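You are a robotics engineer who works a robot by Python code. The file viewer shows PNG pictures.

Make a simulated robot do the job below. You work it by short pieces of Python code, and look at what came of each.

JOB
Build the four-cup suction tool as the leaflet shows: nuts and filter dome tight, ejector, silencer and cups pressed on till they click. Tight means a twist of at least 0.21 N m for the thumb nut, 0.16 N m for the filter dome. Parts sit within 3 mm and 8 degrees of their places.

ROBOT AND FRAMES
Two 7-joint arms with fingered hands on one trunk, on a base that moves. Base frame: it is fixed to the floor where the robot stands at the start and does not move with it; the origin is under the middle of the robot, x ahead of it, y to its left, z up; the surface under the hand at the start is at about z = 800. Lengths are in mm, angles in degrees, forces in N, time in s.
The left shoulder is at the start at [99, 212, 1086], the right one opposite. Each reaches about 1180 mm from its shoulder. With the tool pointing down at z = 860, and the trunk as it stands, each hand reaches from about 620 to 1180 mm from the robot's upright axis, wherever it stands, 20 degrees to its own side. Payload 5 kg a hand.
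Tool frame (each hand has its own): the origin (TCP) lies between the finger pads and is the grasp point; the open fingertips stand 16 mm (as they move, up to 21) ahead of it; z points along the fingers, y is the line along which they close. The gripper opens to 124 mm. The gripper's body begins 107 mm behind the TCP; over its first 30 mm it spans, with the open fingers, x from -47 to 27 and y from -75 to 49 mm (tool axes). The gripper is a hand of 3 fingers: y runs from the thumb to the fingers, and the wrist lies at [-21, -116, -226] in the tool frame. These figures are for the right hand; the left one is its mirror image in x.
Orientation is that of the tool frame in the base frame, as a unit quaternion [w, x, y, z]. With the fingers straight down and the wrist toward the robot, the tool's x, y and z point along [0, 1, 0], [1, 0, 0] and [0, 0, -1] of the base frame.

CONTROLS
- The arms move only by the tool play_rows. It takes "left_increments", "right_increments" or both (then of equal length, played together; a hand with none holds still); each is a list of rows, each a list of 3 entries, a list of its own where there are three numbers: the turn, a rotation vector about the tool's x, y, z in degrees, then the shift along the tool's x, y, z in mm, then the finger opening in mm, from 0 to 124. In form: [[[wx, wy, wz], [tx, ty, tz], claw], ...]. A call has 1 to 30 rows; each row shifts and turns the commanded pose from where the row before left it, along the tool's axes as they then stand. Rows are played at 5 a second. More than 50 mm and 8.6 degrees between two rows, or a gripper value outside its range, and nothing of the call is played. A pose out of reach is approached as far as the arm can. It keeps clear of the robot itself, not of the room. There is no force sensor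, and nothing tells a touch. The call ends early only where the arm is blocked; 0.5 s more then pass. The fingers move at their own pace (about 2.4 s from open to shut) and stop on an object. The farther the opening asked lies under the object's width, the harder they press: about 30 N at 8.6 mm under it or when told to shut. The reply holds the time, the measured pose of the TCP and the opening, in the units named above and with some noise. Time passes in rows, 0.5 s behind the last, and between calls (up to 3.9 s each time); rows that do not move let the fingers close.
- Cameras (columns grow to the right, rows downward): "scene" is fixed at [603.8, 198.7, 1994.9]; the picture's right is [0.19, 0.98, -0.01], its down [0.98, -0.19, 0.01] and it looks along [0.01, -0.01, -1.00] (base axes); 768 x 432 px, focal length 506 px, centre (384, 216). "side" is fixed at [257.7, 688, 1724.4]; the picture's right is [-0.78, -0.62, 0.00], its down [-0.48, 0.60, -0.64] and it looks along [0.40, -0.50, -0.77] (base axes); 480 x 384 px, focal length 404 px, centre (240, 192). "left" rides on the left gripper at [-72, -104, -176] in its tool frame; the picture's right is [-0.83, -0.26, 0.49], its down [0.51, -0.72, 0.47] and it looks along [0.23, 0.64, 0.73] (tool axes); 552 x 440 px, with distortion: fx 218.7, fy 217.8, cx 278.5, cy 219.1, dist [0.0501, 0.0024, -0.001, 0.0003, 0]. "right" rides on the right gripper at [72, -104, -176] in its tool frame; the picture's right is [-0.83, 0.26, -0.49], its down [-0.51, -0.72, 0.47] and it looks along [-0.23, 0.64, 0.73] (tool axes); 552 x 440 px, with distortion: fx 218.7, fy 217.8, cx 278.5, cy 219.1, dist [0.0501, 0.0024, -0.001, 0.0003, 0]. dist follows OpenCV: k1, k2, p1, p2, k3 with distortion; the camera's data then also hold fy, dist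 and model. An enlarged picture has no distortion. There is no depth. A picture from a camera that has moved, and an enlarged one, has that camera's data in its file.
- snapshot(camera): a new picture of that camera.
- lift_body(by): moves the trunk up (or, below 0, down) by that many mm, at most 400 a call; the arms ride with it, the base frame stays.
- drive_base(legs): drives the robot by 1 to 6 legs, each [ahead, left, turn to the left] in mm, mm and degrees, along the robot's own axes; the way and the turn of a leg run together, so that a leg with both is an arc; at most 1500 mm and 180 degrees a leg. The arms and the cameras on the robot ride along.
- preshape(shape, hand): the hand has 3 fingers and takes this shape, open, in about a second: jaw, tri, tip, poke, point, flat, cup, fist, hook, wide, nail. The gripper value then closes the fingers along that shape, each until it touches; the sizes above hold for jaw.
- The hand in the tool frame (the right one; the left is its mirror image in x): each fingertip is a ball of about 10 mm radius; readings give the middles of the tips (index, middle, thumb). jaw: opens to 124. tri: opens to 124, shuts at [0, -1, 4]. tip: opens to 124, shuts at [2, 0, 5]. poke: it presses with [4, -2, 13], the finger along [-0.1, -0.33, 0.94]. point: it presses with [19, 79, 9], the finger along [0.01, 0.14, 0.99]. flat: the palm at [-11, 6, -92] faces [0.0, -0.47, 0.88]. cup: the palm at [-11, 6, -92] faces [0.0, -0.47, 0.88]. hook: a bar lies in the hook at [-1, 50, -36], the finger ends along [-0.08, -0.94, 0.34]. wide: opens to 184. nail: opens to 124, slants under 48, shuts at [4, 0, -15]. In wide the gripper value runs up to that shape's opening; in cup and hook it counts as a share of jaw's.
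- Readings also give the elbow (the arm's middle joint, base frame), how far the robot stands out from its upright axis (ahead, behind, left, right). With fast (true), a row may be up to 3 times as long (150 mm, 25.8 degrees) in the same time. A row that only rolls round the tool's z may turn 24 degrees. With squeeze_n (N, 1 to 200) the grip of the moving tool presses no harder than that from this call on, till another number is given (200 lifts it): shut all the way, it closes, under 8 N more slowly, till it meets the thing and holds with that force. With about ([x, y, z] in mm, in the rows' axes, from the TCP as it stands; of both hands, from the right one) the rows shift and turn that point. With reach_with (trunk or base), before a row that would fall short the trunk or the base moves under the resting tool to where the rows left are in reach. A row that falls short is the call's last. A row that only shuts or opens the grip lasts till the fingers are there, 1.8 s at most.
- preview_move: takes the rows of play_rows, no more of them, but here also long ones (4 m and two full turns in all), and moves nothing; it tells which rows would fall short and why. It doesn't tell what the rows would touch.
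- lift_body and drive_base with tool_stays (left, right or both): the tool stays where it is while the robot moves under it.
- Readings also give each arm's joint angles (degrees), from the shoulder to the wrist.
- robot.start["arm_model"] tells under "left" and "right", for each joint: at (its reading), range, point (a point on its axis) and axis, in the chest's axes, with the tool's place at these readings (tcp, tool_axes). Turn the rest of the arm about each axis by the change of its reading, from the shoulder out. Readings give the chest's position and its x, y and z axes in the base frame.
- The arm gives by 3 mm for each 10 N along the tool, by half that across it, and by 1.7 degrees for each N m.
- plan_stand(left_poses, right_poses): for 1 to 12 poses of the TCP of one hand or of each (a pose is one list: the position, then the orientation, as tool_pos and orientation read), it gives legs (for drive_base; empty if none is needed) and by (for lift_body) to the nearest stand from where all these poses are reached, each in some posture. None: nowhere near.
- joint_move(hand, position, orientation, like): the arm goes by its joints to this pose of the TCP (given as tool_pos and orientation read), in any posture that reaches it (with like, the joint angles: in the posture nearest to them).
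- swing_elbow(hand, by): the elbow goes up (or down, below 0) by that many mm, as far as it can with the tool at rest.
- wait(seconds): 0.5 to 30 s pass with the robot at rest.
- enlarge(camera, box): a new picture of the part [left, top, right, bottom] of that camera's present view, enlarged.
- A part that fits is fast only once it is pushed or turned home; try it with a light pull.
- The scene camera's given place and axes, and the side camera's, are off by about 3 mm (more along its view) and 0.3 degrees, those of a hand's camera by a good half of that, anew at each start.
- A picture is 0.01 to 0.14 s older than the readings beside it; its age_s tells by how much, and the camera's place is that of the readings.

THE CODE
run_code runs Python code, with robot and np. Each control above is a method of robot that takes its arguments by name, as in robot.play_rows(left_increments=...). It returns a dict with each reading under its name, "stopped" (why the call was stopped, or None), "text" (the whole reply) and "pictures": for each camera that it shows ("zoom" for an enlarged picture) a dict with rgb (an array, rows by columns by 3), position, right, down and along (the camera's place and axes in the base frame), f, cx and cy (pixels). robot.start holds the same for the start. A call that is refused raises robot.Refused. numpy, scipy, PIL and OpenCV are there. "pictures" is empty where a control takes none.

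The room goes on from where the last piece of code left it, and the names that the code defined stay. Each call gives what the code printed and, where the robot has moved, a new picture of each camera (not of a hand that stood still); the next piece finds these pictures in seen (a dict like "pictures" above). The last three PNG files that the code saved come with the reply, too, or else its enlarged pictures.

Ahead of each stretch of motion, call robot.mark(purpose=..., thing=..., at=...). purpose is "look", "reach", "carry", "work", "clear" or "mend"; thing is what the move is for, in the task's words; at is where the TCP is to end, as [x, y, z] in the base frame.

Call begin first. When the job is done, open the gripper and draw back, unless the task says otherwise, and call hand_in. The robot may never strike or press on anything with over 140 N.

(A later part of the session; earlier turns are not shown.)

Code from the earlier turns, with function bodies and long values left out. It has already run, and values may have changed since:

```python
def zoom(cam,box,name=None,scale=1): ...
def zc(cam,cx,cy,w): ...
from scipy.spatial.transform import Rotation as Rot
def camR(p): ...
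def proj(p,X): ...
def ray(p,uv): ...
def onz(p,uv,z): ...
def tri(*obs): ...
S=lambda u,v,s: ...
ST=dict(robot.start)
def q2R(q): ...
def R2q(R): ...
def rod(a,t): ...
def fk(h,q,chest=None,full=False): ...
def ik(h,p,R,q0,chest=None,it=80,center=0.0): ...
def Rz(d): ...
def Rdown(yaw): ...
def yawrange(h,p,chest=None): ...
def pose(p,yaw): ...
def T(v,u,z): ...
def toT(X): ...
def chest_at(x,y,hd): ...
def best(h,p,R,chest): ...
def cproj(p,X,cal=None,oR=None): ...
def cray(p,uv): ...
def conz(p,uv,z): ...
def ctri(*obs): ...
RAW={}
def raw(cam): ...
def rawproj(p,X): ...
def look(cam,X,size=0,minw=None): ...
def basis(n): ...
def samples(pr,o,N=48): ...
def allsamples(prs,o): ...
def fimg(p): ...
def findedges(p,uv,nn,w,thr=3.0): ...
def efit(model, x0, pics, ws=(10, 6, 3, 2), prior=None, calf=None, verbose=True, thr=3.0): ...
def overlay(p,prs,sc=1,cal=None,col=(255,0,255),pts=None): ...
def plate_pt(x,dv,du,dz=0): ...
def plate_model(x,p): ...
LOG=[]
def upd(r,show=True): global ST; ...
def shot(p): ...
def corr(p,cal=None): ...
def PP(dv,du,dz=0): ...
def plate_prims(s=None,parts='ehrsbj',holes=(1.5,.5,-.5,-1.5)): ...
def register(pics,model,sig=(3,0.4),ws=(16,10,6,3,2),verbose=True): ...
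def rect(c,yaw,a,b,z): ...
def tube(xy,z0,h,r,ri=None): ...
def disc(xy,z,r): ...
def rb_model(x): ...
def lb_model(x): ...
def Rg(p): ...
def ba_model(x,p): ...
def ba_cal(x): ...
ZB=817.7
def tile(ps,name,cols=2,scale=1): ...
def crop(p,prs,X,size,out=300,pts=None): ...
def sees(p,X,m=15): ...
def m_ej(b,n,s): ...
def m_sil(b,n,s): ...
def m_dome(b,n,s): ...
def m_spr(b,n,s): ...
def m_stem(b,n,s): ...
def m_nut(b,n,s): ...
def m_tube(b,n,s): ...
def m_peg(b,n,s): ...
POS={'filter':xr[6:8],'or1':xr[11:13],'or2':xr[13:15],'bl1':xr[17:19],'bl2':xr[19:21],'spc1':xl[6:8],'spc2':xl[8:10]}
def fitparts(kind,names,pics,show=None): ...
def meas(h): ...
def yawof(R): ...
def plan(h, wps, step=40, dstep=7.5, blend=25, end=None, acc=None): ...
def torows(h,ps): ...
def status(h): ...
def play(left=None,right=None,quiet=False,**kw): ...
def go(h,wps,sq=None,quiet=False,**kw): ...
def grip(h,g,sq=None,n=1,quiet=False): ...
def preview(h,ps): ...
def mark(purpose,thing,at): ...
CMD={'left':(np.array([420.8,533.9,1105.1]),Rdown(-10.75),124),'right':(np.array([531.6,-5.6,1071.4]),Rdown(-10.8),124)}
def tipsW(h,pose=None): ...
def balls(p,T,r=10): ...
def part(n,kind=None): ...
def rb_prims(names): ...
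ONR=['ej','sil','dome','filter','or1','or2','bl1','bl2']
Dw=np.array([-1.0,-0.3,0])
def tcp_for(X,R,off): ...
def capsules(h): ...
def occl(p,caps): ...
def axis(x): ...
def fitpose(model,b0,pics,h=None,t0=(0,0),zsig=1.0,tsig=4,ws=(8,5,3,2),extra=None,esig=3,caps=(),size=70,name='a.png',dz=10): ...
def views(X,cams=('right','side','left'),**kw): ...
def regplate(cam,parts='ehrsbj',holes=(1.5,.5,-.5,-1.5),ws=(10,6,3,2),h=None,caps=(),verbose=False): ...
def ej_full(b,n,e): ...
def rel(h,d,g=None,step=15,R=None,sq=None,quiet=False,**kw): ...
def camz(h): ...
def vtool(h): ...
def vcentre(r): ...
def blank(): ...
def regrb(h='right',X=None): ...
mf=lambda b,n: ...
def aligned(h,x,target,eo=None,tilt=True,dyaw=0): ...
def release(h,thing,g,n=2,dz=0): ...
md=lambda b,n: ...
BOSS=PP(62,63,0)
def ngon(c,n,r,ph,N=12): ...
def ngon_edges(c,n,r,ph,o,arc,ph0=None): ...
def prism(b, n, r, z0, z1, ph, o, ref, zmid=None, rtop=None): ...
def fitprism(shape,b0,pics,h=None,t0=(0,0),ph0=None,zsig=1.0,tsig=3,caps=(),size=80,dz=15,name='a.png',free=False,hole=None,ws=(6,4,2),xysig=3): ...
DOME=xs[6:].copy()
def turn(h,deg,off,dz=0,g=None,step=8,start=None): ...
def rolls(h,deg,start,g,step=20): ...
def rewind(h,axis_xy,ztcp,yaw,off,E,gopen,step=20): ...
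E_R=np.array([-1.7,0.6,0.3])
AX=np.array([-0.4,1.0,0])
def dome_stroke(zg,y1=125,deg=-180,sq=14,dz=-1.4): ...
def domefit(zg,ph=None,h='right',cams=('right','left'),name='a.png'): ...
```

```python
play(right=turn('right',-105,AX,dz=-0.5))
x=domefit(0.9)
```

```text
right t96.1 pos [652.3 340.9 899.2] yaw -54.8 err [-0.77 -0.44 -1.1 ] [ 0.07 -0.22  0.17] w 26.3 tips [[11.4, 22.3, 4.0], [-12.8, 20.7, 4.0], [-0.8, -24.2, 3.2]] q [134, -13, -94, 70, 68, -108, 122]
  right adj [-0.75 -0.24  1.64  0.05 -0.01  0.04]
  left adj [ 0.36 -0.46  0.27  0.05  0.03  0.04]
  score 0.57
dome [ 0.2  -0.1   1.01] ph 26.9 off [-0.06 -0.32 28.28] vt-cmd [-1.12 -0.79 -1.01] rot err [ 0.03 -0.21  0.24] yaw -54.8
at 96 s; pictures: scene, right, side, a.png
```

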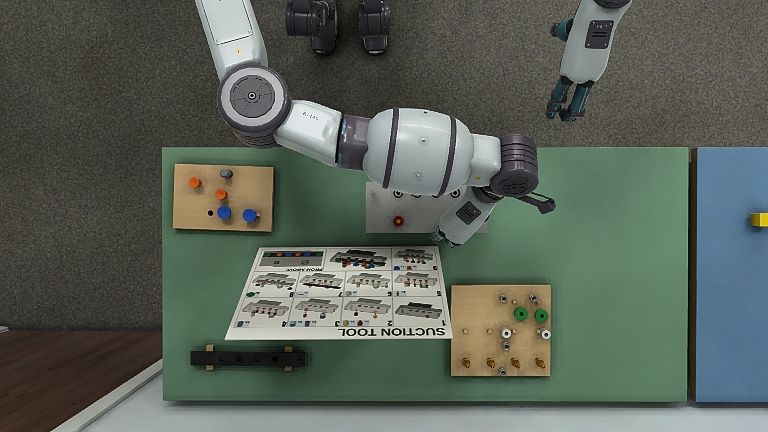

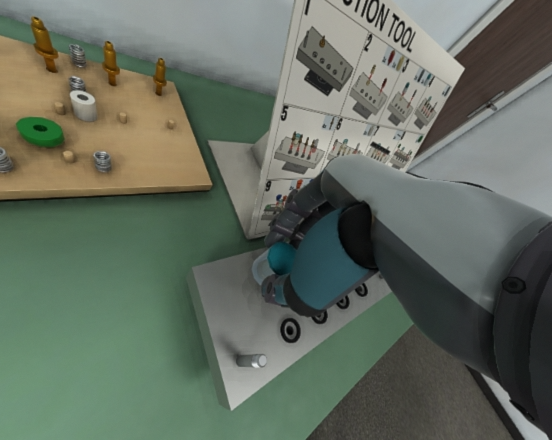

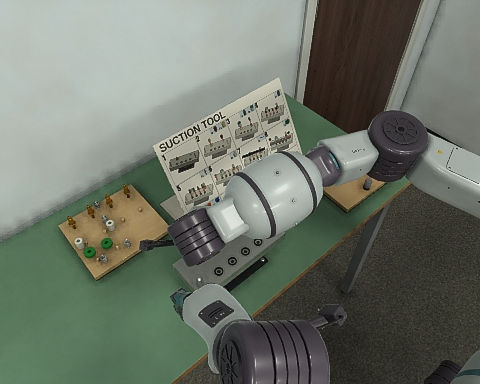

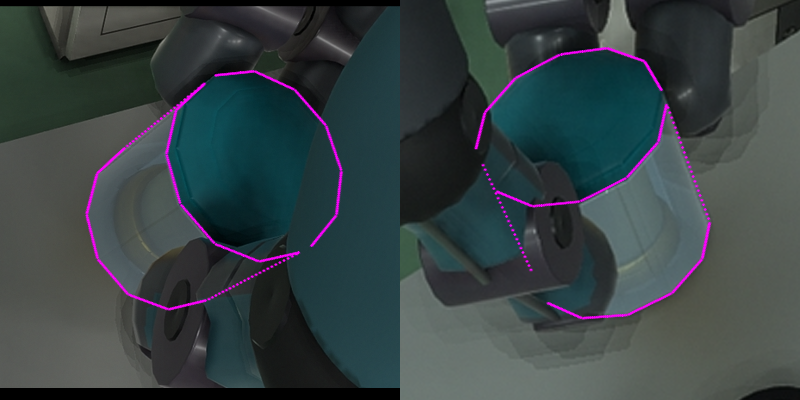

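```python
x=dome_stroke(1.0,deg=-165,dz=-1.2)
```

```text
right t107.0 pos [651.5 340.8 898.7] yaw -39.6 err [-1.31 -0.44 -0.8 ] [ 0.26 -0.01  0.41] w 27.4 tips [[12.6, 23.8, 4.2], [-13.7, 19.8, 4.3], [-1.9, -24.3, 3.5]] q [135, -9, -94, 77, 65, -101, 112]
  right adj [-0.12  0.56  1.06  0.11 -0.13 -0.12]
  left adj [ 0.09 -0.3   0.01  0.02  0.02  0.05]
  score 0.53
dome [ 0.2  -0.1   0.19] ph 19.4 off [ 0.17 -0.44 28.25] vt-cmd [-0.8  -0.98 -1.06] rot err [ 0.24 -0.08  0.64] yaw -39.4
at 107 s; pictures: scene, right, side, a.png
```

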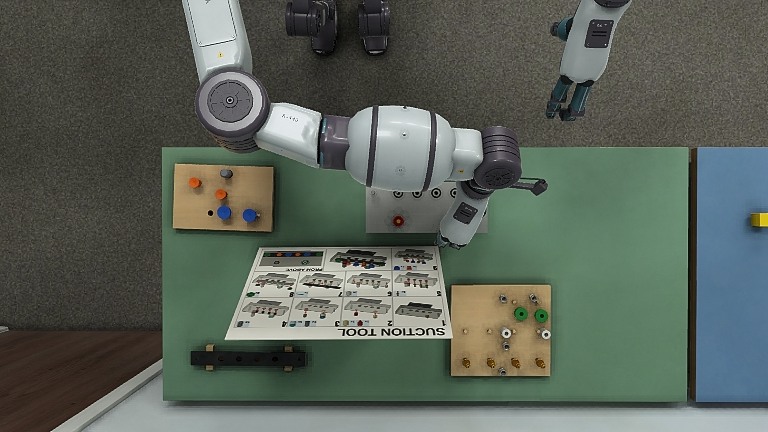

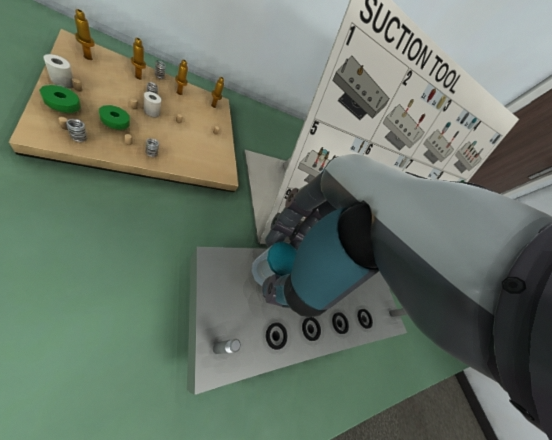

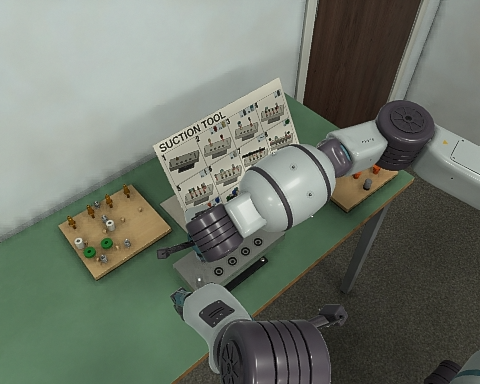

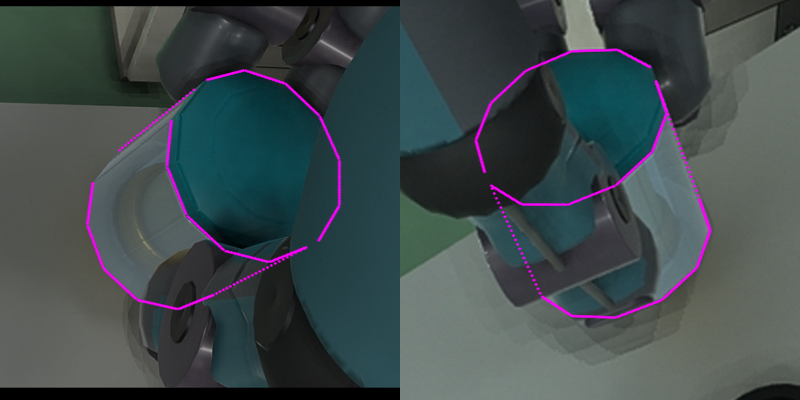

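```python
play(right=turn('right',-15,AX,dz=0,step=4))
x=domefit(0.1)
```

```text
right t108.3 pos [651.4 341.2 898.9] yaw -54.8 err [-1.67 -0.14 -0.6 ] [0.   0.   0.17] w 26.2 tips [[11.6, 22.4, 4.9], [-12.5, 21.2, 3.8], [-1.9, -24.3, 3.5]] q [134, -13, -93, 70, 68, -109, 122]
  right adj [ 1.14  0.45  1.76  0.08 -0.08 -0.05]
  left adj [ 0.08 -0.29 -0.08  0.02  0.02  0.06]
  score 0.54
dome [ 0.2  -0.1   0.24] ph 3.0 off [ 0.33 -0.14 28.51] vt-cmd [-1.46 -0.93 -0.75] rot err [ 0.14 -0.05  0.23] yaw -54.8
at 108 s; pictures: scene, right, side, a.png
```

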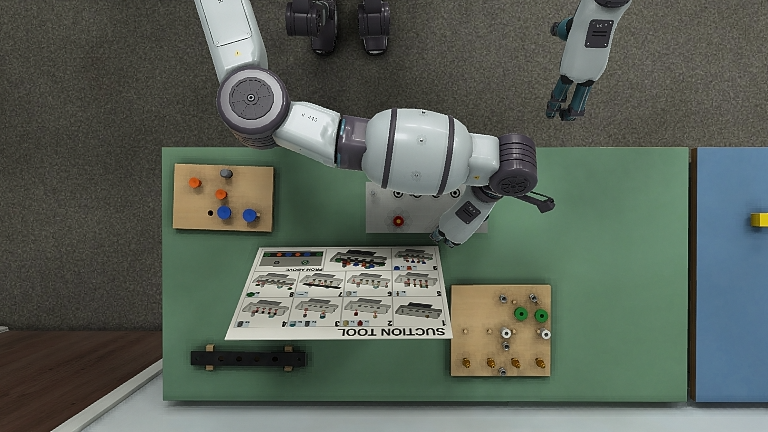

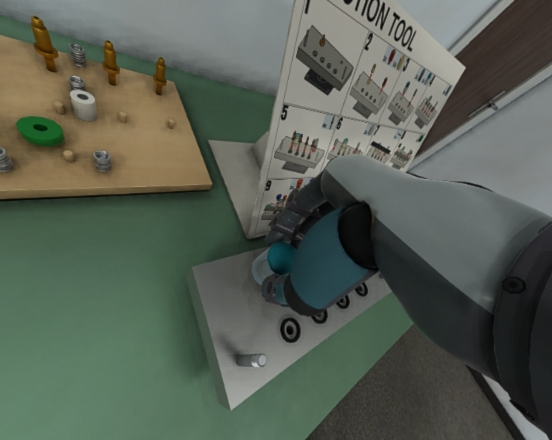

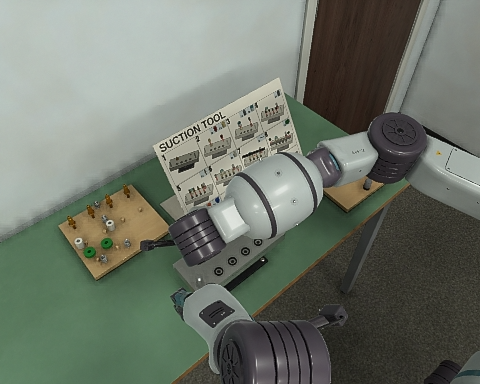

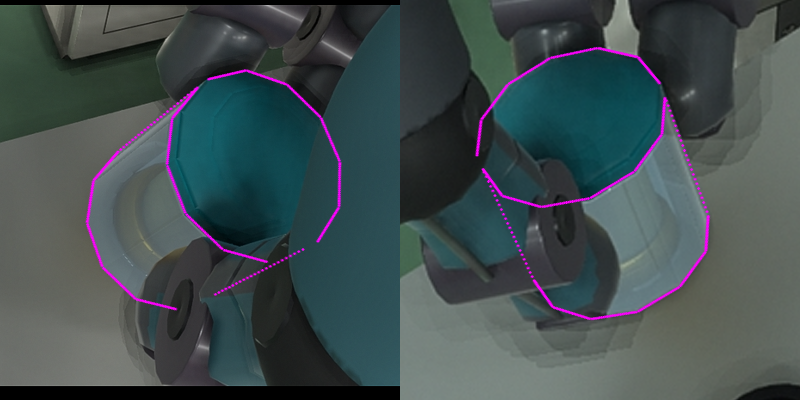

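```python
x=dome_stroke(0.2,y1=85,deg=-75,dz=-0.5)
```

```text
right t116.3 pos [656.1 336.7 896.6] yaw 10.2 err [ 3.84 -3.81 -2.8 ] [0.16 0.01 0.23] w 24.6 tips [[12.9, 21.2, 3.1], [-13.2, 17.1, 3.9], [-5.0, -24.0, 2.8]] q [134, 3, -94, 89, 63, -72, 71]
  right adj [-0.55 -0.48  0.83 -0.05  0.06  0.09]
  left adj [ 0.81 -0.18  0.28 -0.02  0.07  0.04]
  score 0.38
dome [ 0.2  -0.1   0.01] ph 18.7 off [ 4.22 -2.64 27.43] vt-cmd [ 2.92 -3.51 -1.97] rot err [0.22 0.01 0.32] yaw 10.3
at 116 s; pictures: scene, right, side, a.png
```

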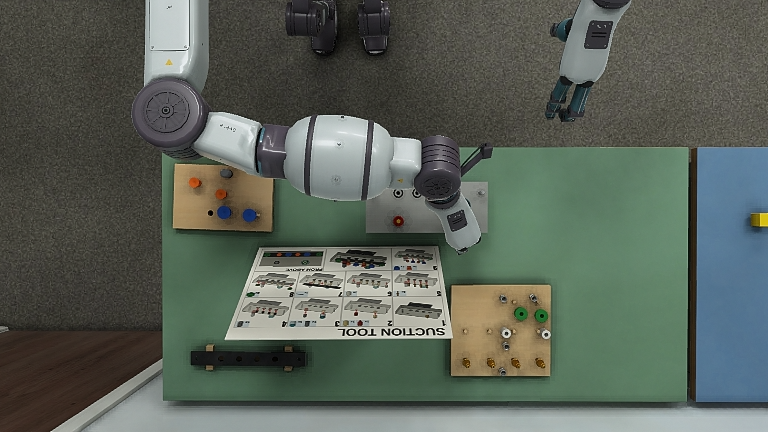

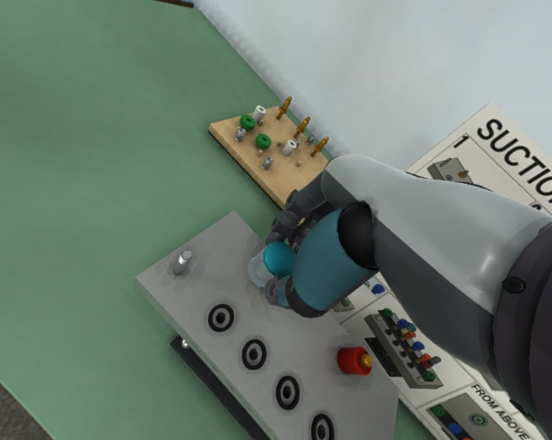

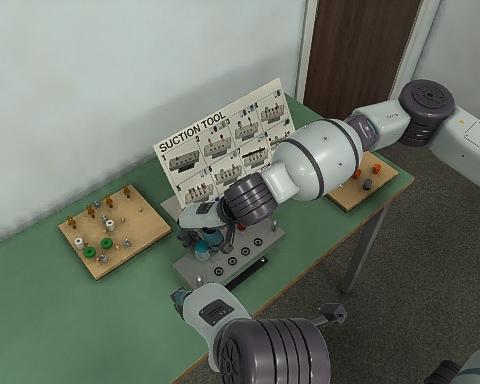

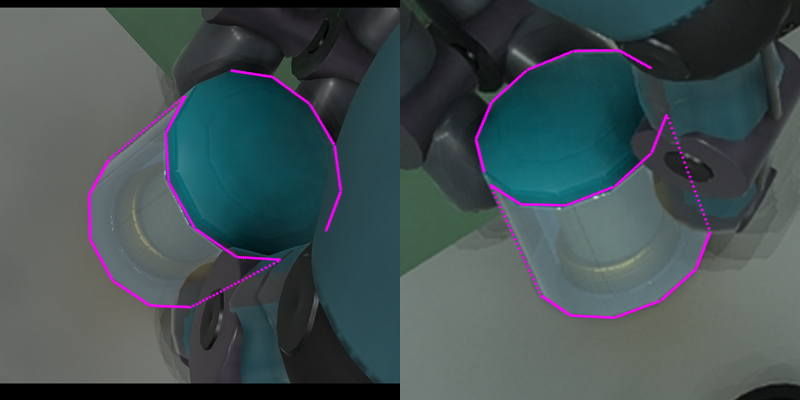

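```python
print(raw('right')['position']); RAW.clear(); print(raw('right')['position'])
x=domefit(0.0,cams=('right','left','side'))
print(robot.preview_move(right_increments=[[[0,0,0],[0,0,0],0]])['text'], CMD['right'][0], ST['chest position'],ST['chest axes'],ST['right_elbow'])
for l in LOG[-12:]: print(l['time'],l['right_tool_pos'],l['right_joint angles'],l['chest position'],l['right_fingertips'])
```

```text
[ 539.   389.3 1073.6]
[ 539.   389.3 1073.6]
  right adj [-0.57 -0.5   0.79 -0.05  0.05  0.08]
  left adj [ 0.81 -0.19  0.24 -0.02  0.06  0.05]
  score 0.48
dome [ 0.2  -0.1  -0.08] ph 17.3 off [ 4.2  -2.63 27.55] vt-cmd [ 2.9  -3.47 -1.95] rot err [0.21 0.02 0.33] yaw 10.3
every row is in reach
right fingertips at the last pose, as now bent (base frame): [[674.0, 356.0, 893.0], [675.0, 331.0, 893.0], [633.0, 332.0, 894.0]] [652.26 340.51 899.4 ] [-53.7, 171.2, 1095.1] [[0.7914, -0.1509, -0.5924], [0.188, 0.9822, 0.0009], [0.5817, -0.1121, 0.8057]] [390.4, -117.8, 1144.3]
84.1 [653.8, 341.9, 900.2] [134.4, -13.1, -94.8, 69.6, 69.1, -107.7, 122.2] [-54.7, 172.8, 1095.5] [[13.7, 20.5, 5.0], [-12.6, 22.8, 3.8], [-0.8, -23.9, 3.3]]
88.2 [654.7, 339.8, 899.9] [126.6, -7.8, -84.0, 47.9, 122.9, -87.9, -79.8] [-54.4, 172.5, 1095.5] [[11.9, 30.4, 4.0], [-11.3, 30.9, 3.5], [0.0, -31.4, 2.7]]
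89.8 [654.4, 339.8, 899.9] [126.7, -7.9, -84.1, 47.8, 122.9, -88.0, -79.5] [-54.4, 172.5, 1095.5] [[12.0, 23.8, 4.3], [-12.6, 23.0, 3.8], [0.2, -23.3, 1.8]]
92.5 [653.3, 340.7, 899.1] [142.0, 5.8, -105.0, 84.4, 95.5, -43.2, 19.7] [-52.4, 171.7, 1093.7] [[13.3, 23.5, 5.5], [-11.7, 22.2, 4.1], [0.5, -24.2, 2.7]]
96.1 [652.3, 340.9, 899.2] [134.2, -13.1, -94.4, 69.8, 68.5, -108.2, 122.1] [-54.4, 172.9, 1094.5] [[11.4, 22.3, 4.0], [-12.8, 20.7, 4.0], [-0.8, -24.2, 3.2]]
100.5 [657.3, 340.1, 898.7] [126.5, -7.8, -84.1, 47.8, 122.9, -87.8, -80.1] [-54.0, 172.3, 1098.3] [[12.1, 30.5, 5.1], [-13.2, 30.8, 4.9], [0.1, -31.7, 4.2]]
102.1 [656.8, 340.6, 898.5] [126.5, -7.9, -84.1, 47.7, 122.9, -87.9, -79.9] [-54.2, 172.5, 1098.3] [[12.7, 25.8, 5.5], [-12.2, 23.5, 4.5], [0.7, -22.0, 2.9]]
107.0 [651.5, 340.8, 898.7] [135.0, -9.0, -94.4, 76.8, 65.4, -101.0, 111.7] [-53.7, 172.3, 1091.0] [[12.6, 23.8, 4.2], [-13.7, 19.8, 4.3], [-1.9, -24.3, 3.5]]
108.3 [651.4, 341.2, 898.9] [133.7, -13.0, -93.3, 69.7, 67.5, -109.1, 121.7] [-53.8, 172.3, 1090.9] [[11.6, 22.4, 4.9], [-12.5, 21.2, 3.8], [-1.9, -24.3, 3.5]]
111.8 [656.8, 340.9, 896.8] [123.4, 3.4, -79.4, 71.3, 102.2, -66.4, -31.7] [-52.6, 172.6, 1090.5] [[12.1, 29.9, 5.6], [-11.1, 31.0, 5.4], [0.3, -31.7, 3.1]]
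113.4 [656.6, 341.2, 896.7] [123.4, 3.3, -79.4, 71.2, 102.2, -66.4, -31.5] [-52.8, 172.7, 1090.6] [[12.3, 24.6, 4.2], [-13.5, 19.0, 4.7], [0.4, -24.7, 2.5]]
116.3 [656.1, 336.7, 896.6] [134.0, 3.2, -94.1, 88.7, 63.1, -71.7, 70.7] [-53.7, 171.2, 1095.1] [[12.9, 21.2, 3.1], [-13.2, 17.1, 3.9], [-5.0, -24.0, 2.8]]
at 116 s; pictures: scene, side, a.png
```

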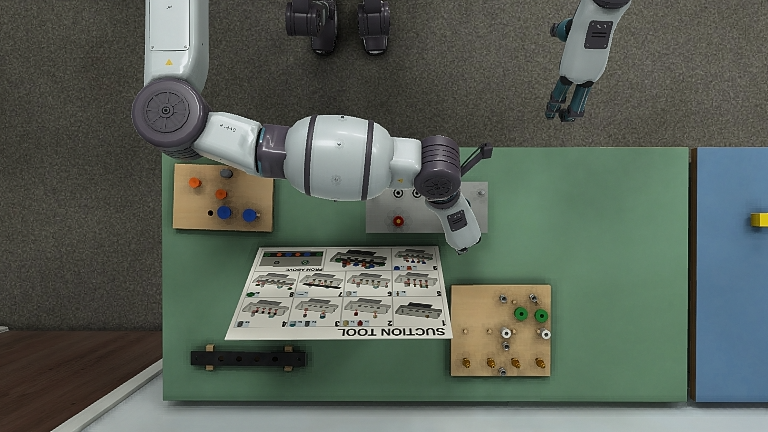

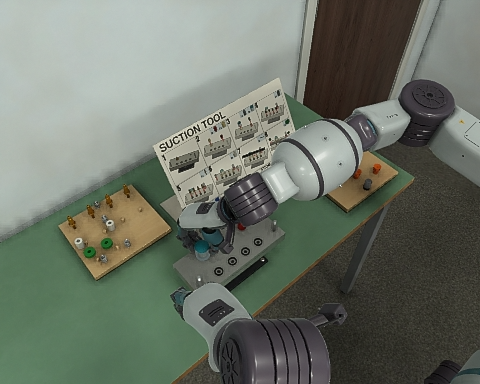

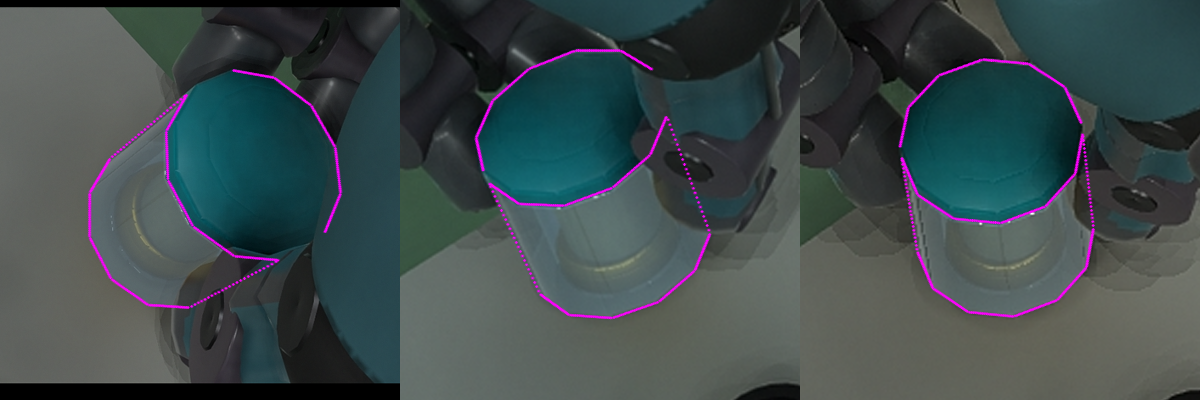

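```python
for l in LOG[1:]: print(l['time'],l['left_tool_pos'],l['robot x, y, heading'],l['chest position'],l['trunk travel left (down, up)'],l['right_tool_pos'],np.round(Rot.from_matrix(q2R(l['right_orientation'])@Rdown(yawof(q2R(l['right_orientation']))).T).as_rotvec()[:2]*57.3,2),round(yawof(q2R(l['right_orientation'])),1))
blank()
```

```text
3.7 [420.5, 534.1, 1105.3] [-136.1, 190.0, -10.9] [-54.5, 172.7, 1097.8] [-275.0, 288.0] [531.3, -5.4, 1071.7] [0. 0.] -10.9
5.8 [420.5, 534.0, 1105.5] [-136.1, 190.0, -10.9] [-54.0, 173.2, 1096.9] [-275.0, 288.0] [531.6, -207.9, 886.8] [0. 0.] -10.9
6.9 [420.6, 534.1, 1105.2] [-136.1, 189.9, -10.9] [-53.2, 172.5, 1098.4] [-275.0, 288.0] [529.1, -206.2, 839.0] [0. 0.] -10.9
9.0 [420.6, 534.1, 1105.3] [-136.1, 190.0, -10.9] [-53.2, 172.5, 1098.4] [-275.0, 288.0] [529.0, -206.5, 839.0] [0. 0.] -10.9
13.1 [420.5, 534.4, 1105.4] [-136.1, 190.0, -10.9] [-53.3, 172.7, 1098.2] [-275.0, 288.0] [624.7, 216.1, 917.2] [0. 0.] 25.2
14.0 [420.4, 534.1, 1105.4] [-136.1, 190.0, -10.9] [-53.3, 172.5, 1098.2] [-275.0, 288.0] [627.2, 217.5, 905.2] [0. 0.] 25.2
15.3 [417.8, 533.1, 1105.2] [-136.1, 190.0, -10.9] [-55.6, 171.7, 1097.6] [-275.0, 288.0] [626.8, 217.0, 893.3] [ 0.04 -0.57] 25.2
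15.9 [418.1, 532.7, 1105.0] [-136.1, 189.9, -10.9] [-55.3, 171.5, 1097.5] [-275.0, 288.0] [627.3, 217.2, 888.5] [ 0.04 -0.57] 25.2
16.7 [419.1, 533.9, 1103.8] [-136.1, 190.0, -10.9] [-54.6, 172.5, 1097.0] [-275.0, 288.0] [628.1, 217.3, 889.6] [0. 0.] 25.2
17.6 [419.3, 533.7, 1103.7] [-136.0, 189.9, -10.9] [-54.6, 172.3, 1097.1] [-275.0, 288.0] [627.7, 217.2, 889.6] [0. 0.] 25.2
22.1 [419.2, 533.7, 1103.8] [-136.1, 189.9, -10.9] [-54.4, 173.0, 1100.2] [-275.0, 288.0] [482.9, -265.6, 870.3] [0.25 0.07] -5.1
23.2 [419.2, 533.7, 1103.7] [-136.1, 189.9, -10.9] [-54.4, 173.1, 1100.2] [-275.0, 288.0] [482.8, -267.4, 839.4] [0.25 0.07] -4.9
25.0 [419.3, 533.8, 1103.7] [-136.1, 190.0, -10.9] [-54.3, 173.1, 1100.2] [-275.0, 288.0] [482.8, -267.4, 839.5] [0.25 0.07] -5.1
30.0 [419.5, 533.8, 1103.6] [-136.1, 190.0, -10.9] [-52.7, 173.3, 1097.2] [-275.0, 288.0] [651.0, 341.2, 921.2] [ 0.13 -0.22] 25.1
31.7 [419.3, 533.7, 1103.6] [-136.1, 189.9, -10.9] [-52.9, 173.2, 1097.2] [-275.0, 288.0] [650.9, 340.0, 898.4] [ 1.69 -1.62] 25.0
33.1 [419.3, 533.7, 1103.7] [-136.1, 189.9, -10.9] [-52.9, 173.2, 1097.3] [-275.0, 288.0] [650.9, 340.0, 898.1] [ 1.69 -1.62] 25.0
37.4 [419.3, 533.8, 1103.7] [-136.1, 189.9, -10.9] [-54.3, 174.0, 1098.5] [-275.0, 288.0] [470.9, -95.2, 884.7] [-0.06 -0.1 ] 25.1
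38.5 [419.4, 533.7, 1103.6] [-136.1, 189.9, -10.9] [-53.4, 172.0, 1097.3] [-275.0, 288.0] [472.5, -94.7, 848.7] [-0.06 -0.1 ] 25.1
40.1 [419.3, 533.7, 1103.7] [-136.1, 189.9, -10.9] [-53.4, 172.0, 1097.3] [-275.0, 288.0] [472.5, -94.6, 848.5] [-0.06 -0.1 ] 25.1
44.4 [419.4, 533.8, 1103.9] [-136.0, 190.0, -10.9] [-53.9, 171.8, 1095.1] [-275.0, 288.0] [652.5, 340.1, 937.8] [-0.27  0.19] 109.9
46.1 [419.6, 533.8, 1103.5] [-136.0, 190.0, -10.9] [-53.5, 172.4, 1097.5] [-275.0, 288.0] [654.0, 339.9, 906.3] [1.43 0.48] 110.0
50.8 [419.2, 533.9, 1103.6] [-136.1, 190.0, -10.9] [-54.4, 171.9, 1099.5] [-275.0, 288.0] [651.7, 342.7, 903.9] [-0.75 -1.11] -39.9
55.1 [419.4, 533.8, 1103.8] [-136.1, 189.9, -10.9] [-54.4, 173.5, 1097.6] [-275.0, 288.0] [653.1, 339.6, 905.6] [0. 0.] 140.2
56.6 [419.3, 533.7, 1103.6] [-136.1, 189.9, -10.9] [-54.6, 173.4, 1097.7] [-275.0, 288.0] [653.1, 339.4, 905.4] [-0.05  0.1 ] 140.0
61.9 [419.0, 534.3, 1103.8] [-136.1, 190.0, -10.9] [-52.7, 173.1, 1090.6] [-275.0, 288.0] [651.4, 342.6, 904.6] [ 0.3  -0.11] -40.1
66.1 [419.3, 533.5, 1103.5] [-136.1, 189.9, -10.9] [-53.6, 171.4, 1090.3] [-268.0, 296.0] [654.3, 339.9, 901.8] [0.22 0.07] 125.2
67.6 [419.2, 533.8, 1103.7] [-136.1, 190.0, -10.9] [-53.8, 171.6, 1090.6] [-268.0, 296.0] [654.1, 340.4, 903.5] [0.22 0.07] 125.0
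73.1 [419.2, 533.4, 1103.8] [-136.1, 189.9, -10.9] [-53.8, 172.2, 1093.7] [-268.0, 296.0] [653.7, 342.2, 902.3] [ 0.14 -0.07] -55.1
77.4 [419.6, 533.4, 1103.5] [-136.1, 189.9, -10.9] [-52.6, 172.4, 1091.2] [-268.0, 296.0] [653.6, 339.1, 901.7] [0.29 0.21] 125.0
78.7 [419.4, 533.6, 1103.6] [-136.1, 189.9, -10.9] [-52.8, 172.6, 1091.2] [-268.0, 296.0] [653.3, 339.4, 901.7] [0.15 0.29] 124.9
84.1 [418.9, 534.0, 1103.7] [-136.1, 190.0, -10.9] [-54.7, 172.8, 1095.5] [-268.0, 296.0] [653.8, 341.9, 900.2] [ 0.25 -0.04] -54.9
88.2 [419.4, 533.7, 1103.4] [-136.1, 189.9, -10.9] [-54.4, 172.5, 1095.5] [-273.0, 291.0] [654.7, 339.8, 899.9] [0.22 0.07] 125.4
89.8 [419.3, 533.7, 1103.6] [-136.1, 189.9, -10.9] [-54.4, 172.5, 1095.5] [-273.0, 291.0] [654.4, 339.8, 899.9] [-0.03  0.11] 125.3
92.5 [420.0, 534.5, 1105.3] [-136.0, 189.9, -10.9] [-52.4, 171.7, 1093.7] [-273.0, 291.0] [653.3, 340.7, 899.1] [0.05 0.47] 50.4
96.1 [419.2, 533.9, 1105.3] [-136.1, 190.0, -10.9] [-54.4, 172.9, 1094.5] [-273.0, 291.0] [652.3, 340.9, 899.2] [ 0.07 -0.22] -54.8
100.5 [420.6, 533.2, 1103.8] [-136.1, 189.9, -10.9] [-54.0, 172.3, 1098.3] [-273.0, 291.0] [657.3, 340.1, 898.7] [ 0.4  -0.11] 125.4
102.1 [420.2, 533.5, 1104.0] [-136.1, 190.0, -10.9] [-54.2, 172.5, 1098.3] [-273.0, 291.0] [656.8, 340.6, 898.5] [ 0.25 -0.04] 125.4
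107.0 [419.2, 534.2, 1104.7] [-136.1, 189.9, -10.9] [-53.7, 172.3, 1091.0] [-273.0, 291.0] [651.5, 340.8, 898.7] [ 0.26 -0.01] -39.6
108.3 [419.1, 534.1, 1104.6] [-136.1, 190.0, -10.9] [-53.8, 172.3, 1090.9] [-268.0, 295.0] [651.4, 341.2, 898.9] [0. 0.] -54.8
111.8 [420.6, 533.5, 1104.5] [-136.1, 189.9, -10.9] [-52.6, 172.6, 1090.5] [-268.0, 295.0] [656.8, 340.9, 896.8] [ 0.11 -0.23] 85.4
113.4 [420.4, 533.7, 1104.5] [-136.1, 190.0, -10.9] [-52.8, 172.7, 1090.6] [-268.0, 295.0] [656.6, 341.2, 896.7] [ 0.11 -0.  ] 85.2
116.3 [419.5, 533.1, 1105.0] [-136.1, 189.9, -10.9] [-53.7, 171.2, 1095.1] [-268.0, 295.0] [656.1, 336.7, 896.6] [0.16 0.01] 10.2
at 116 s; pictures: a.png
```

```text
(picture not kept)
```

```python
c=CMD['right']; mark('mend','filter dome',c[0])
play(right=[(c[0],c[1],38)],quiet=True); status('right')
def centre_on(h,Xw,off,g=None,n=1):
    p,R=meas(h); d=np.asarray(Xw)-(p+Dw+R@np.asarray(off,float)); print('  recentre by',d); return d
d=centre_on('right',BOSS+[0,0,0],[-0.4,1.0,29.5])
rel('right',d,g=38,step=5)
d=centre_on('right',BOSS+[0,0,0],[-0.4,1.0,29.5])
x=domefit(0.0,cams=('right','left','side'))
```

```text
right t117.8 pos [656.  340.9 897.5] yaw 10.1 err [ 3.74  0.39 -1.9 ] [0.07 0.09 0.07] w 41.1 tips [[11.9, 28.0, 4.3], [-13.4, 29.4, 4.5], [0.0, -30.6, 3.3]] q [134, 3, -94, 88, 63, -72, 71]
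  recentre by [-4.39  0.47  2.  ]
right t118.4 pos [651.8 343.1 899.7] yaw 10.1 err [ 3.93  2.11 -1.7 ] [-0.09  0.07  0.07] w 37.3 tips [[11.9, 28.0, 4.3], [-13.4, 29.4, 4.5], [0.1, -29.7, 4.5]] q [134, 3, -94, 89, 63, -72, 71]
  recentre by [-0.2  -1.64 -0.2 ]
  right adj [-0.57 -0.88  0.79  0.08  0.06  0.02]
  left adj [ 0.28 -0.15  0.42  0.04  0.04  0.07]
  score 0.52
dome [ 0.2  -0.1  -0.22] ph 15.6 off [-1.09  0.77 29.92] vt-cmd [ 3.06  0.68 -1.69] rot err [0.11 0.13 0.17] yaw 10.2
at 118 s; pictures: scene, right, side, a.png
```

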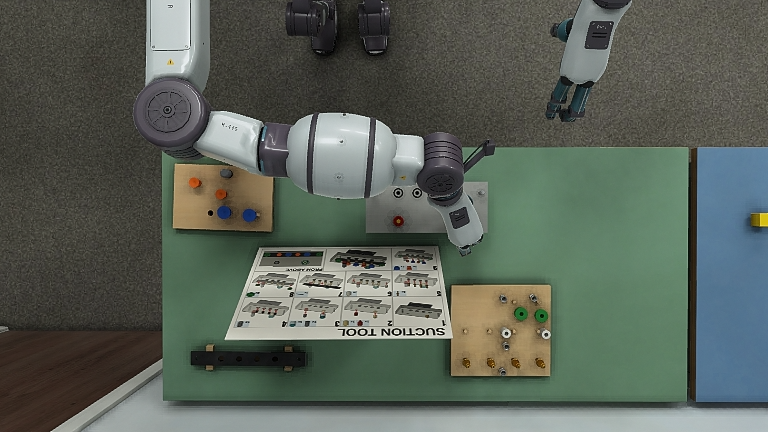

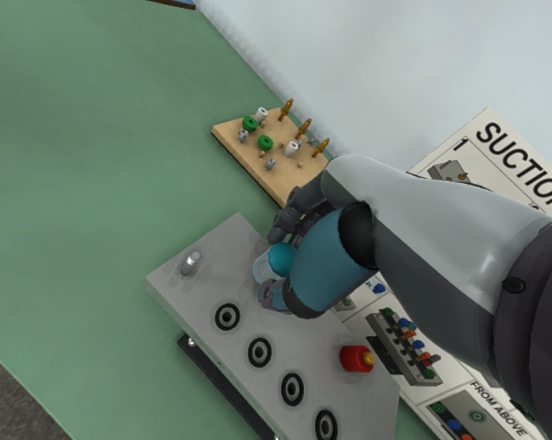

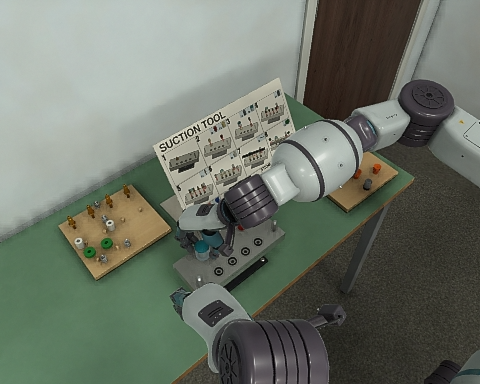

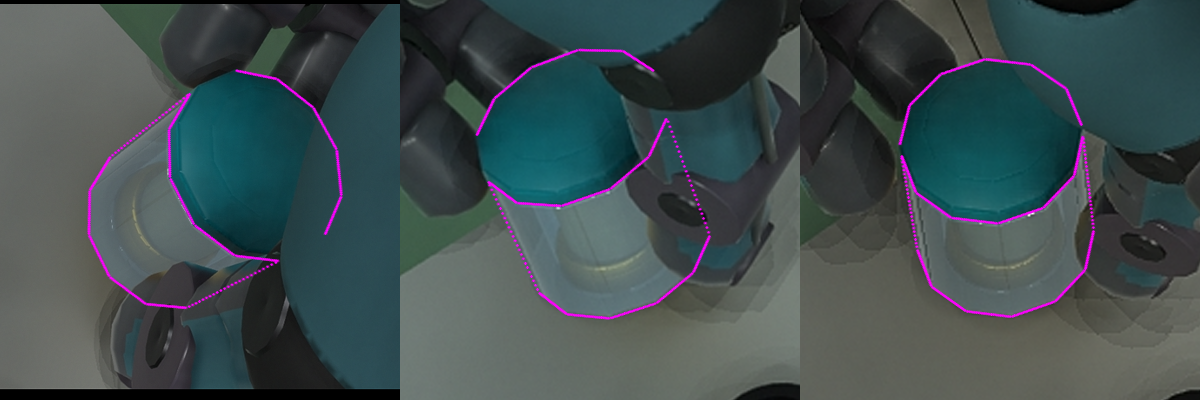

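```python
mark('work','filter dome',CMD['right'][0])
grip('right',0,sq=16,quiet=True)
x=domefit(0.0,cams=('right','left','side'),name='b.png')
play(right=turn('right',-20,AX,dz=0,step=5))
x=domefit(0.0,cams=('right','left'))
```

```text
right adj [-0.58 -0.89  0.69  0.07  0.06  0.01]
  left adj [ 0.26 -0.17  0.37  0.03  0.04  0.07]
  score 0.51
dome [ 0.2 -0.1 -0.2] ph 15.9 off [-1.14  1.16 29.41] vt-cmd [ 2.69  0.67 -2.18] rot err [0.11 0.16 0.16] yaw 10.2
right t120.9 pos [651.4 344.  898.2] yaw -9.3 err [ 3.39  2.66 -3.2 ] [0.01 0.16 0.67] w 26.0 tips [[12.7, 19.9, 4.9], [-12.2, 24.7, 4.8], [-3.8, -23.2, 3.2]] q [136, -2, -95, 86, 62, -84, 89]
  right adj [-0.85 -0.08  1.04  0.01 -0.01  0.06]
  left adj [ 1.25 -0.49  1.2   0.02  0.11 -0.01]
  score 0.48
dome [ 0.2  -0.1  -0.09] ph 11.2 off [-1.74  1.38 29.4 ] vt-cmd [ 2.73  1.39 -2.1 ] rot err [0.02 0.02 0.72] yaw -9.3
at 121 s; pictures: scene, right, side, b.png, a.png
```

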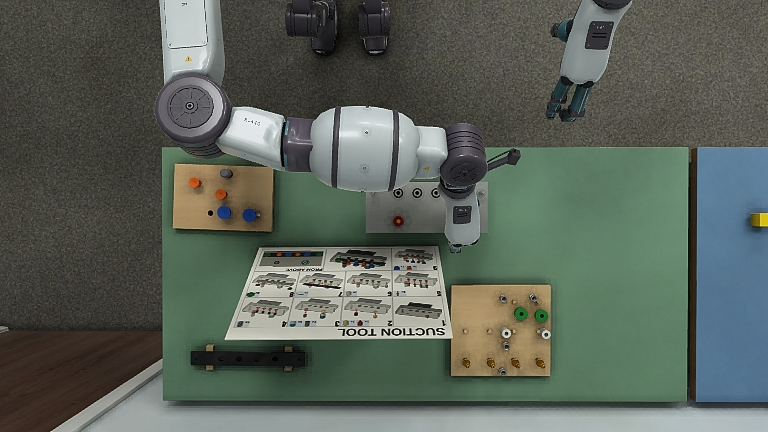

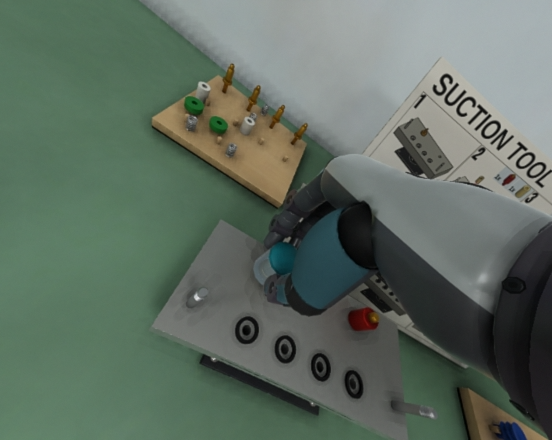

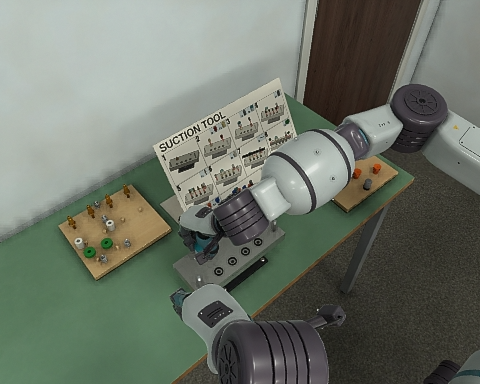

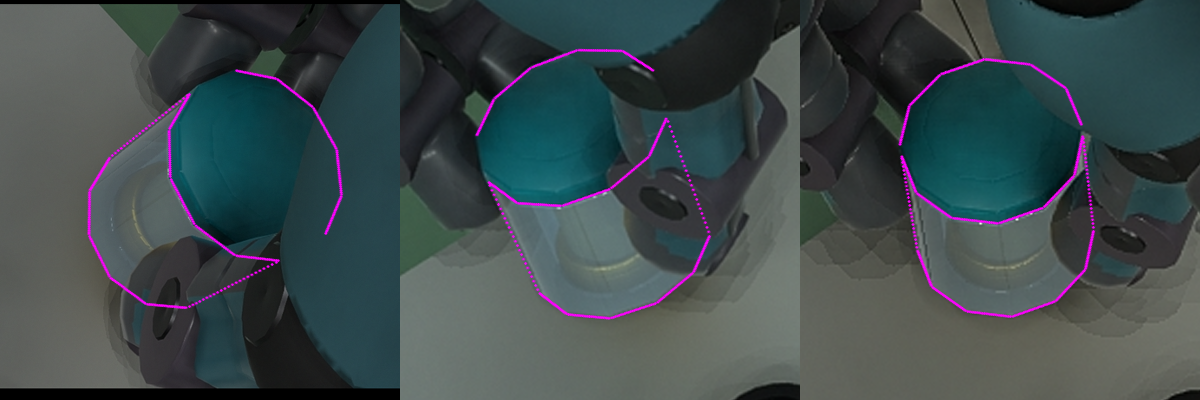

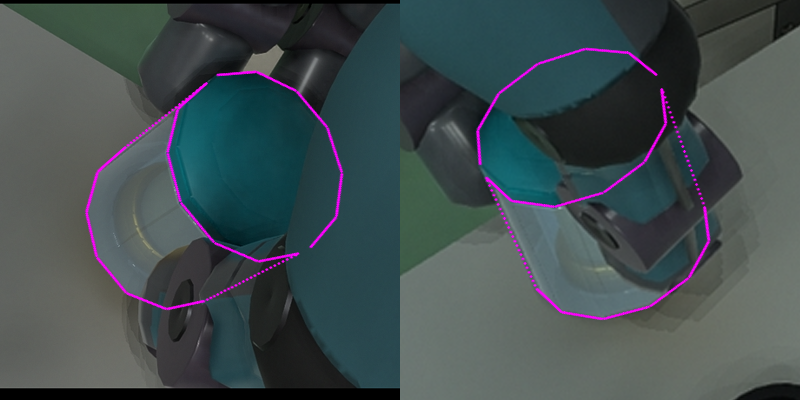

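```python
play(right=turn('right',-8,AX,dz=0,step=4))
x=domefit(0.0,cams=('right','left'))
```

```text
right t121.9 pos [651.3 344.5 898.2] yaw -17.1 err [ 3.2   3.04 -3.2 ] [ 0.32 -0.05  0.91] w 26.0 tips [[13.9, 20.1, 4.4], [-12.8, 24.1, 4.8], [-3.8, -21.2, 2.6]] q [134, -3, -92, 85, 60, -91, 94]
  right adj [-0.72 -0.47  1.78  0.09 -0.03  0.04]
  left adj [ 0.01  0.1  -0.51  0.04  0.07  0.05]
  score 0.44
dome [ 0.2  -0.1  -0.18] ph 9.9 off [-2.05  1.88 29.16] vt-cmd [ 2.51  1.64 -2.4 ] rot err [ 0.41 -0.03  0.91] yaw -17.1
at 122 s; pictures: scene, right, side, a.png
```

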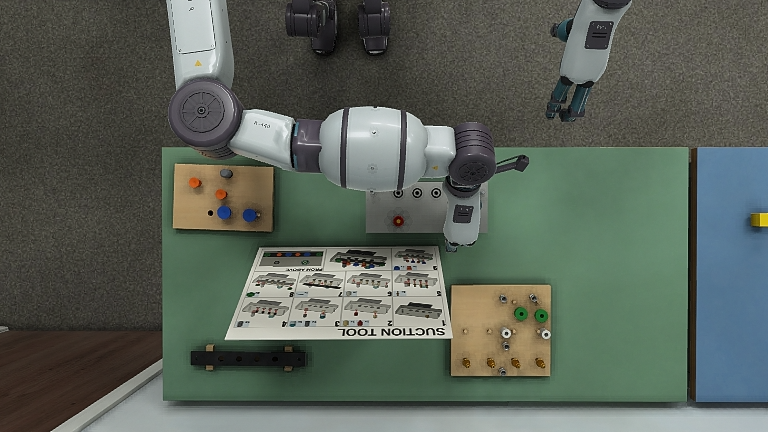

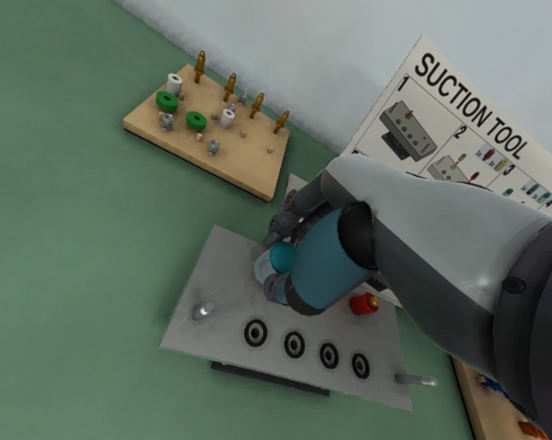

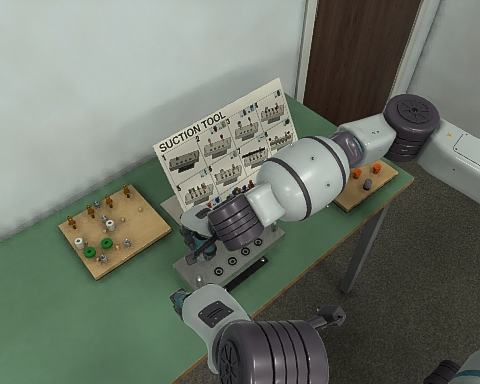

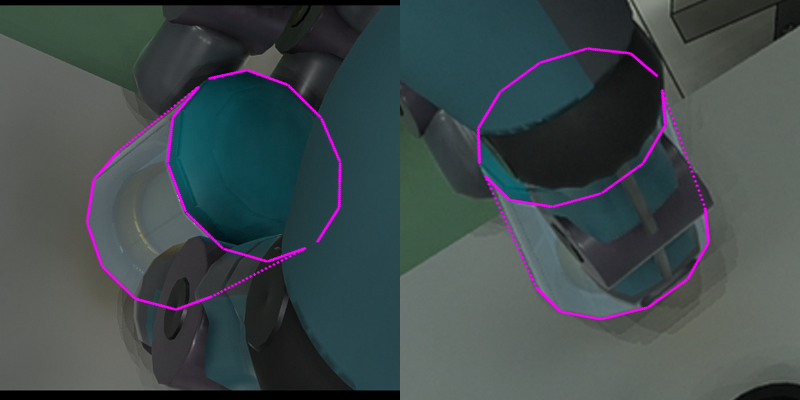

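```python
def rebase(h,d): CMD[h]=(CMD[h][0]+np.asarray(d,float),CMD[h][1],CMD[h][2])
release('right','filter dome',46); status('right')
rebase('right',[2.7,0.7,-2.0])
c=CMD['right'][0].copy()
Rs=Rdown(50); off_s=np.array([-0.4,1.7,24.5])
goal=np.r_[POS['sil'],ZB]-Rs@off_s
mark('reach','silencer',goal)
go('right',[(c+[0,0,80],None,46,25),(np.r_[goal[:2],965],Rs,38),(goal+[0,0,36],None,38,25)],blend=50)
g=regrb(); vt=vtool('right'); print('vtool',vt[0],'minus meas',vt[0]-meas('right')[0],'minus cmd',vt[0]-CMD['right'][0],'goal',goal)
regplate('left',parts='ehrs')
V=[look(c_,BOSS+[0,0,20],60) for c_ in('side','left','scene')]
x=fitprism(DOME,BOSS,V,ph0=10,zsig=2,tsig=1,name='b.png'); print(x[:3]-BOSS,x[3:])
tile([overlay(p,rb_prims(ONR)) for p in g],'a.png')
```

```text
right t123.2 pos [652.  341.7 899.8] yaw -17.7 err [ 3.9   0.24 -1.6 ] [0.25 0.04 0.27] w 47.6 tips [[13.2, 33.4, 4.2], [-13.6, 33.2, 5.0], [-1.2, -34.8, 2.2]] q [134, -3, -92, 85, 60, -91, 95]
right t127.8 pos [ 449.4 -151.5  877.8] yaw 50.0 err [ 1.32 -0.57 -0.4 ] [0.04 0.11 0.01] w 36.9 tips [[12.0, 29.0, 5.3], [-12.1, 27.3, 5.4], [0.0, -29.7, 3.9]] q [122, 71, -82, 121, 98, -58, -13]
  fit: right n108 med0.20 right n125 med0.16
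 adj [-0.89  0.45 -0.57 -0.04 -0.08  0.02]
vtool [ 446.89 -152.15  878.27] minus meas [-2.51 -0.65  0.47] minus cmd [-1.19 -1.23  0.07] goal [ 448.08 -150.93  842.2 ]
  left adj [ 0.84 -0.31  0.74 -0.01  0.04  0.04]
  score 0.71
[ 0.31 -0.04  0.22] [-0.15 -0.55 10.28]
at 128 s; pictures: scene, right, side, b.png, a.png
```

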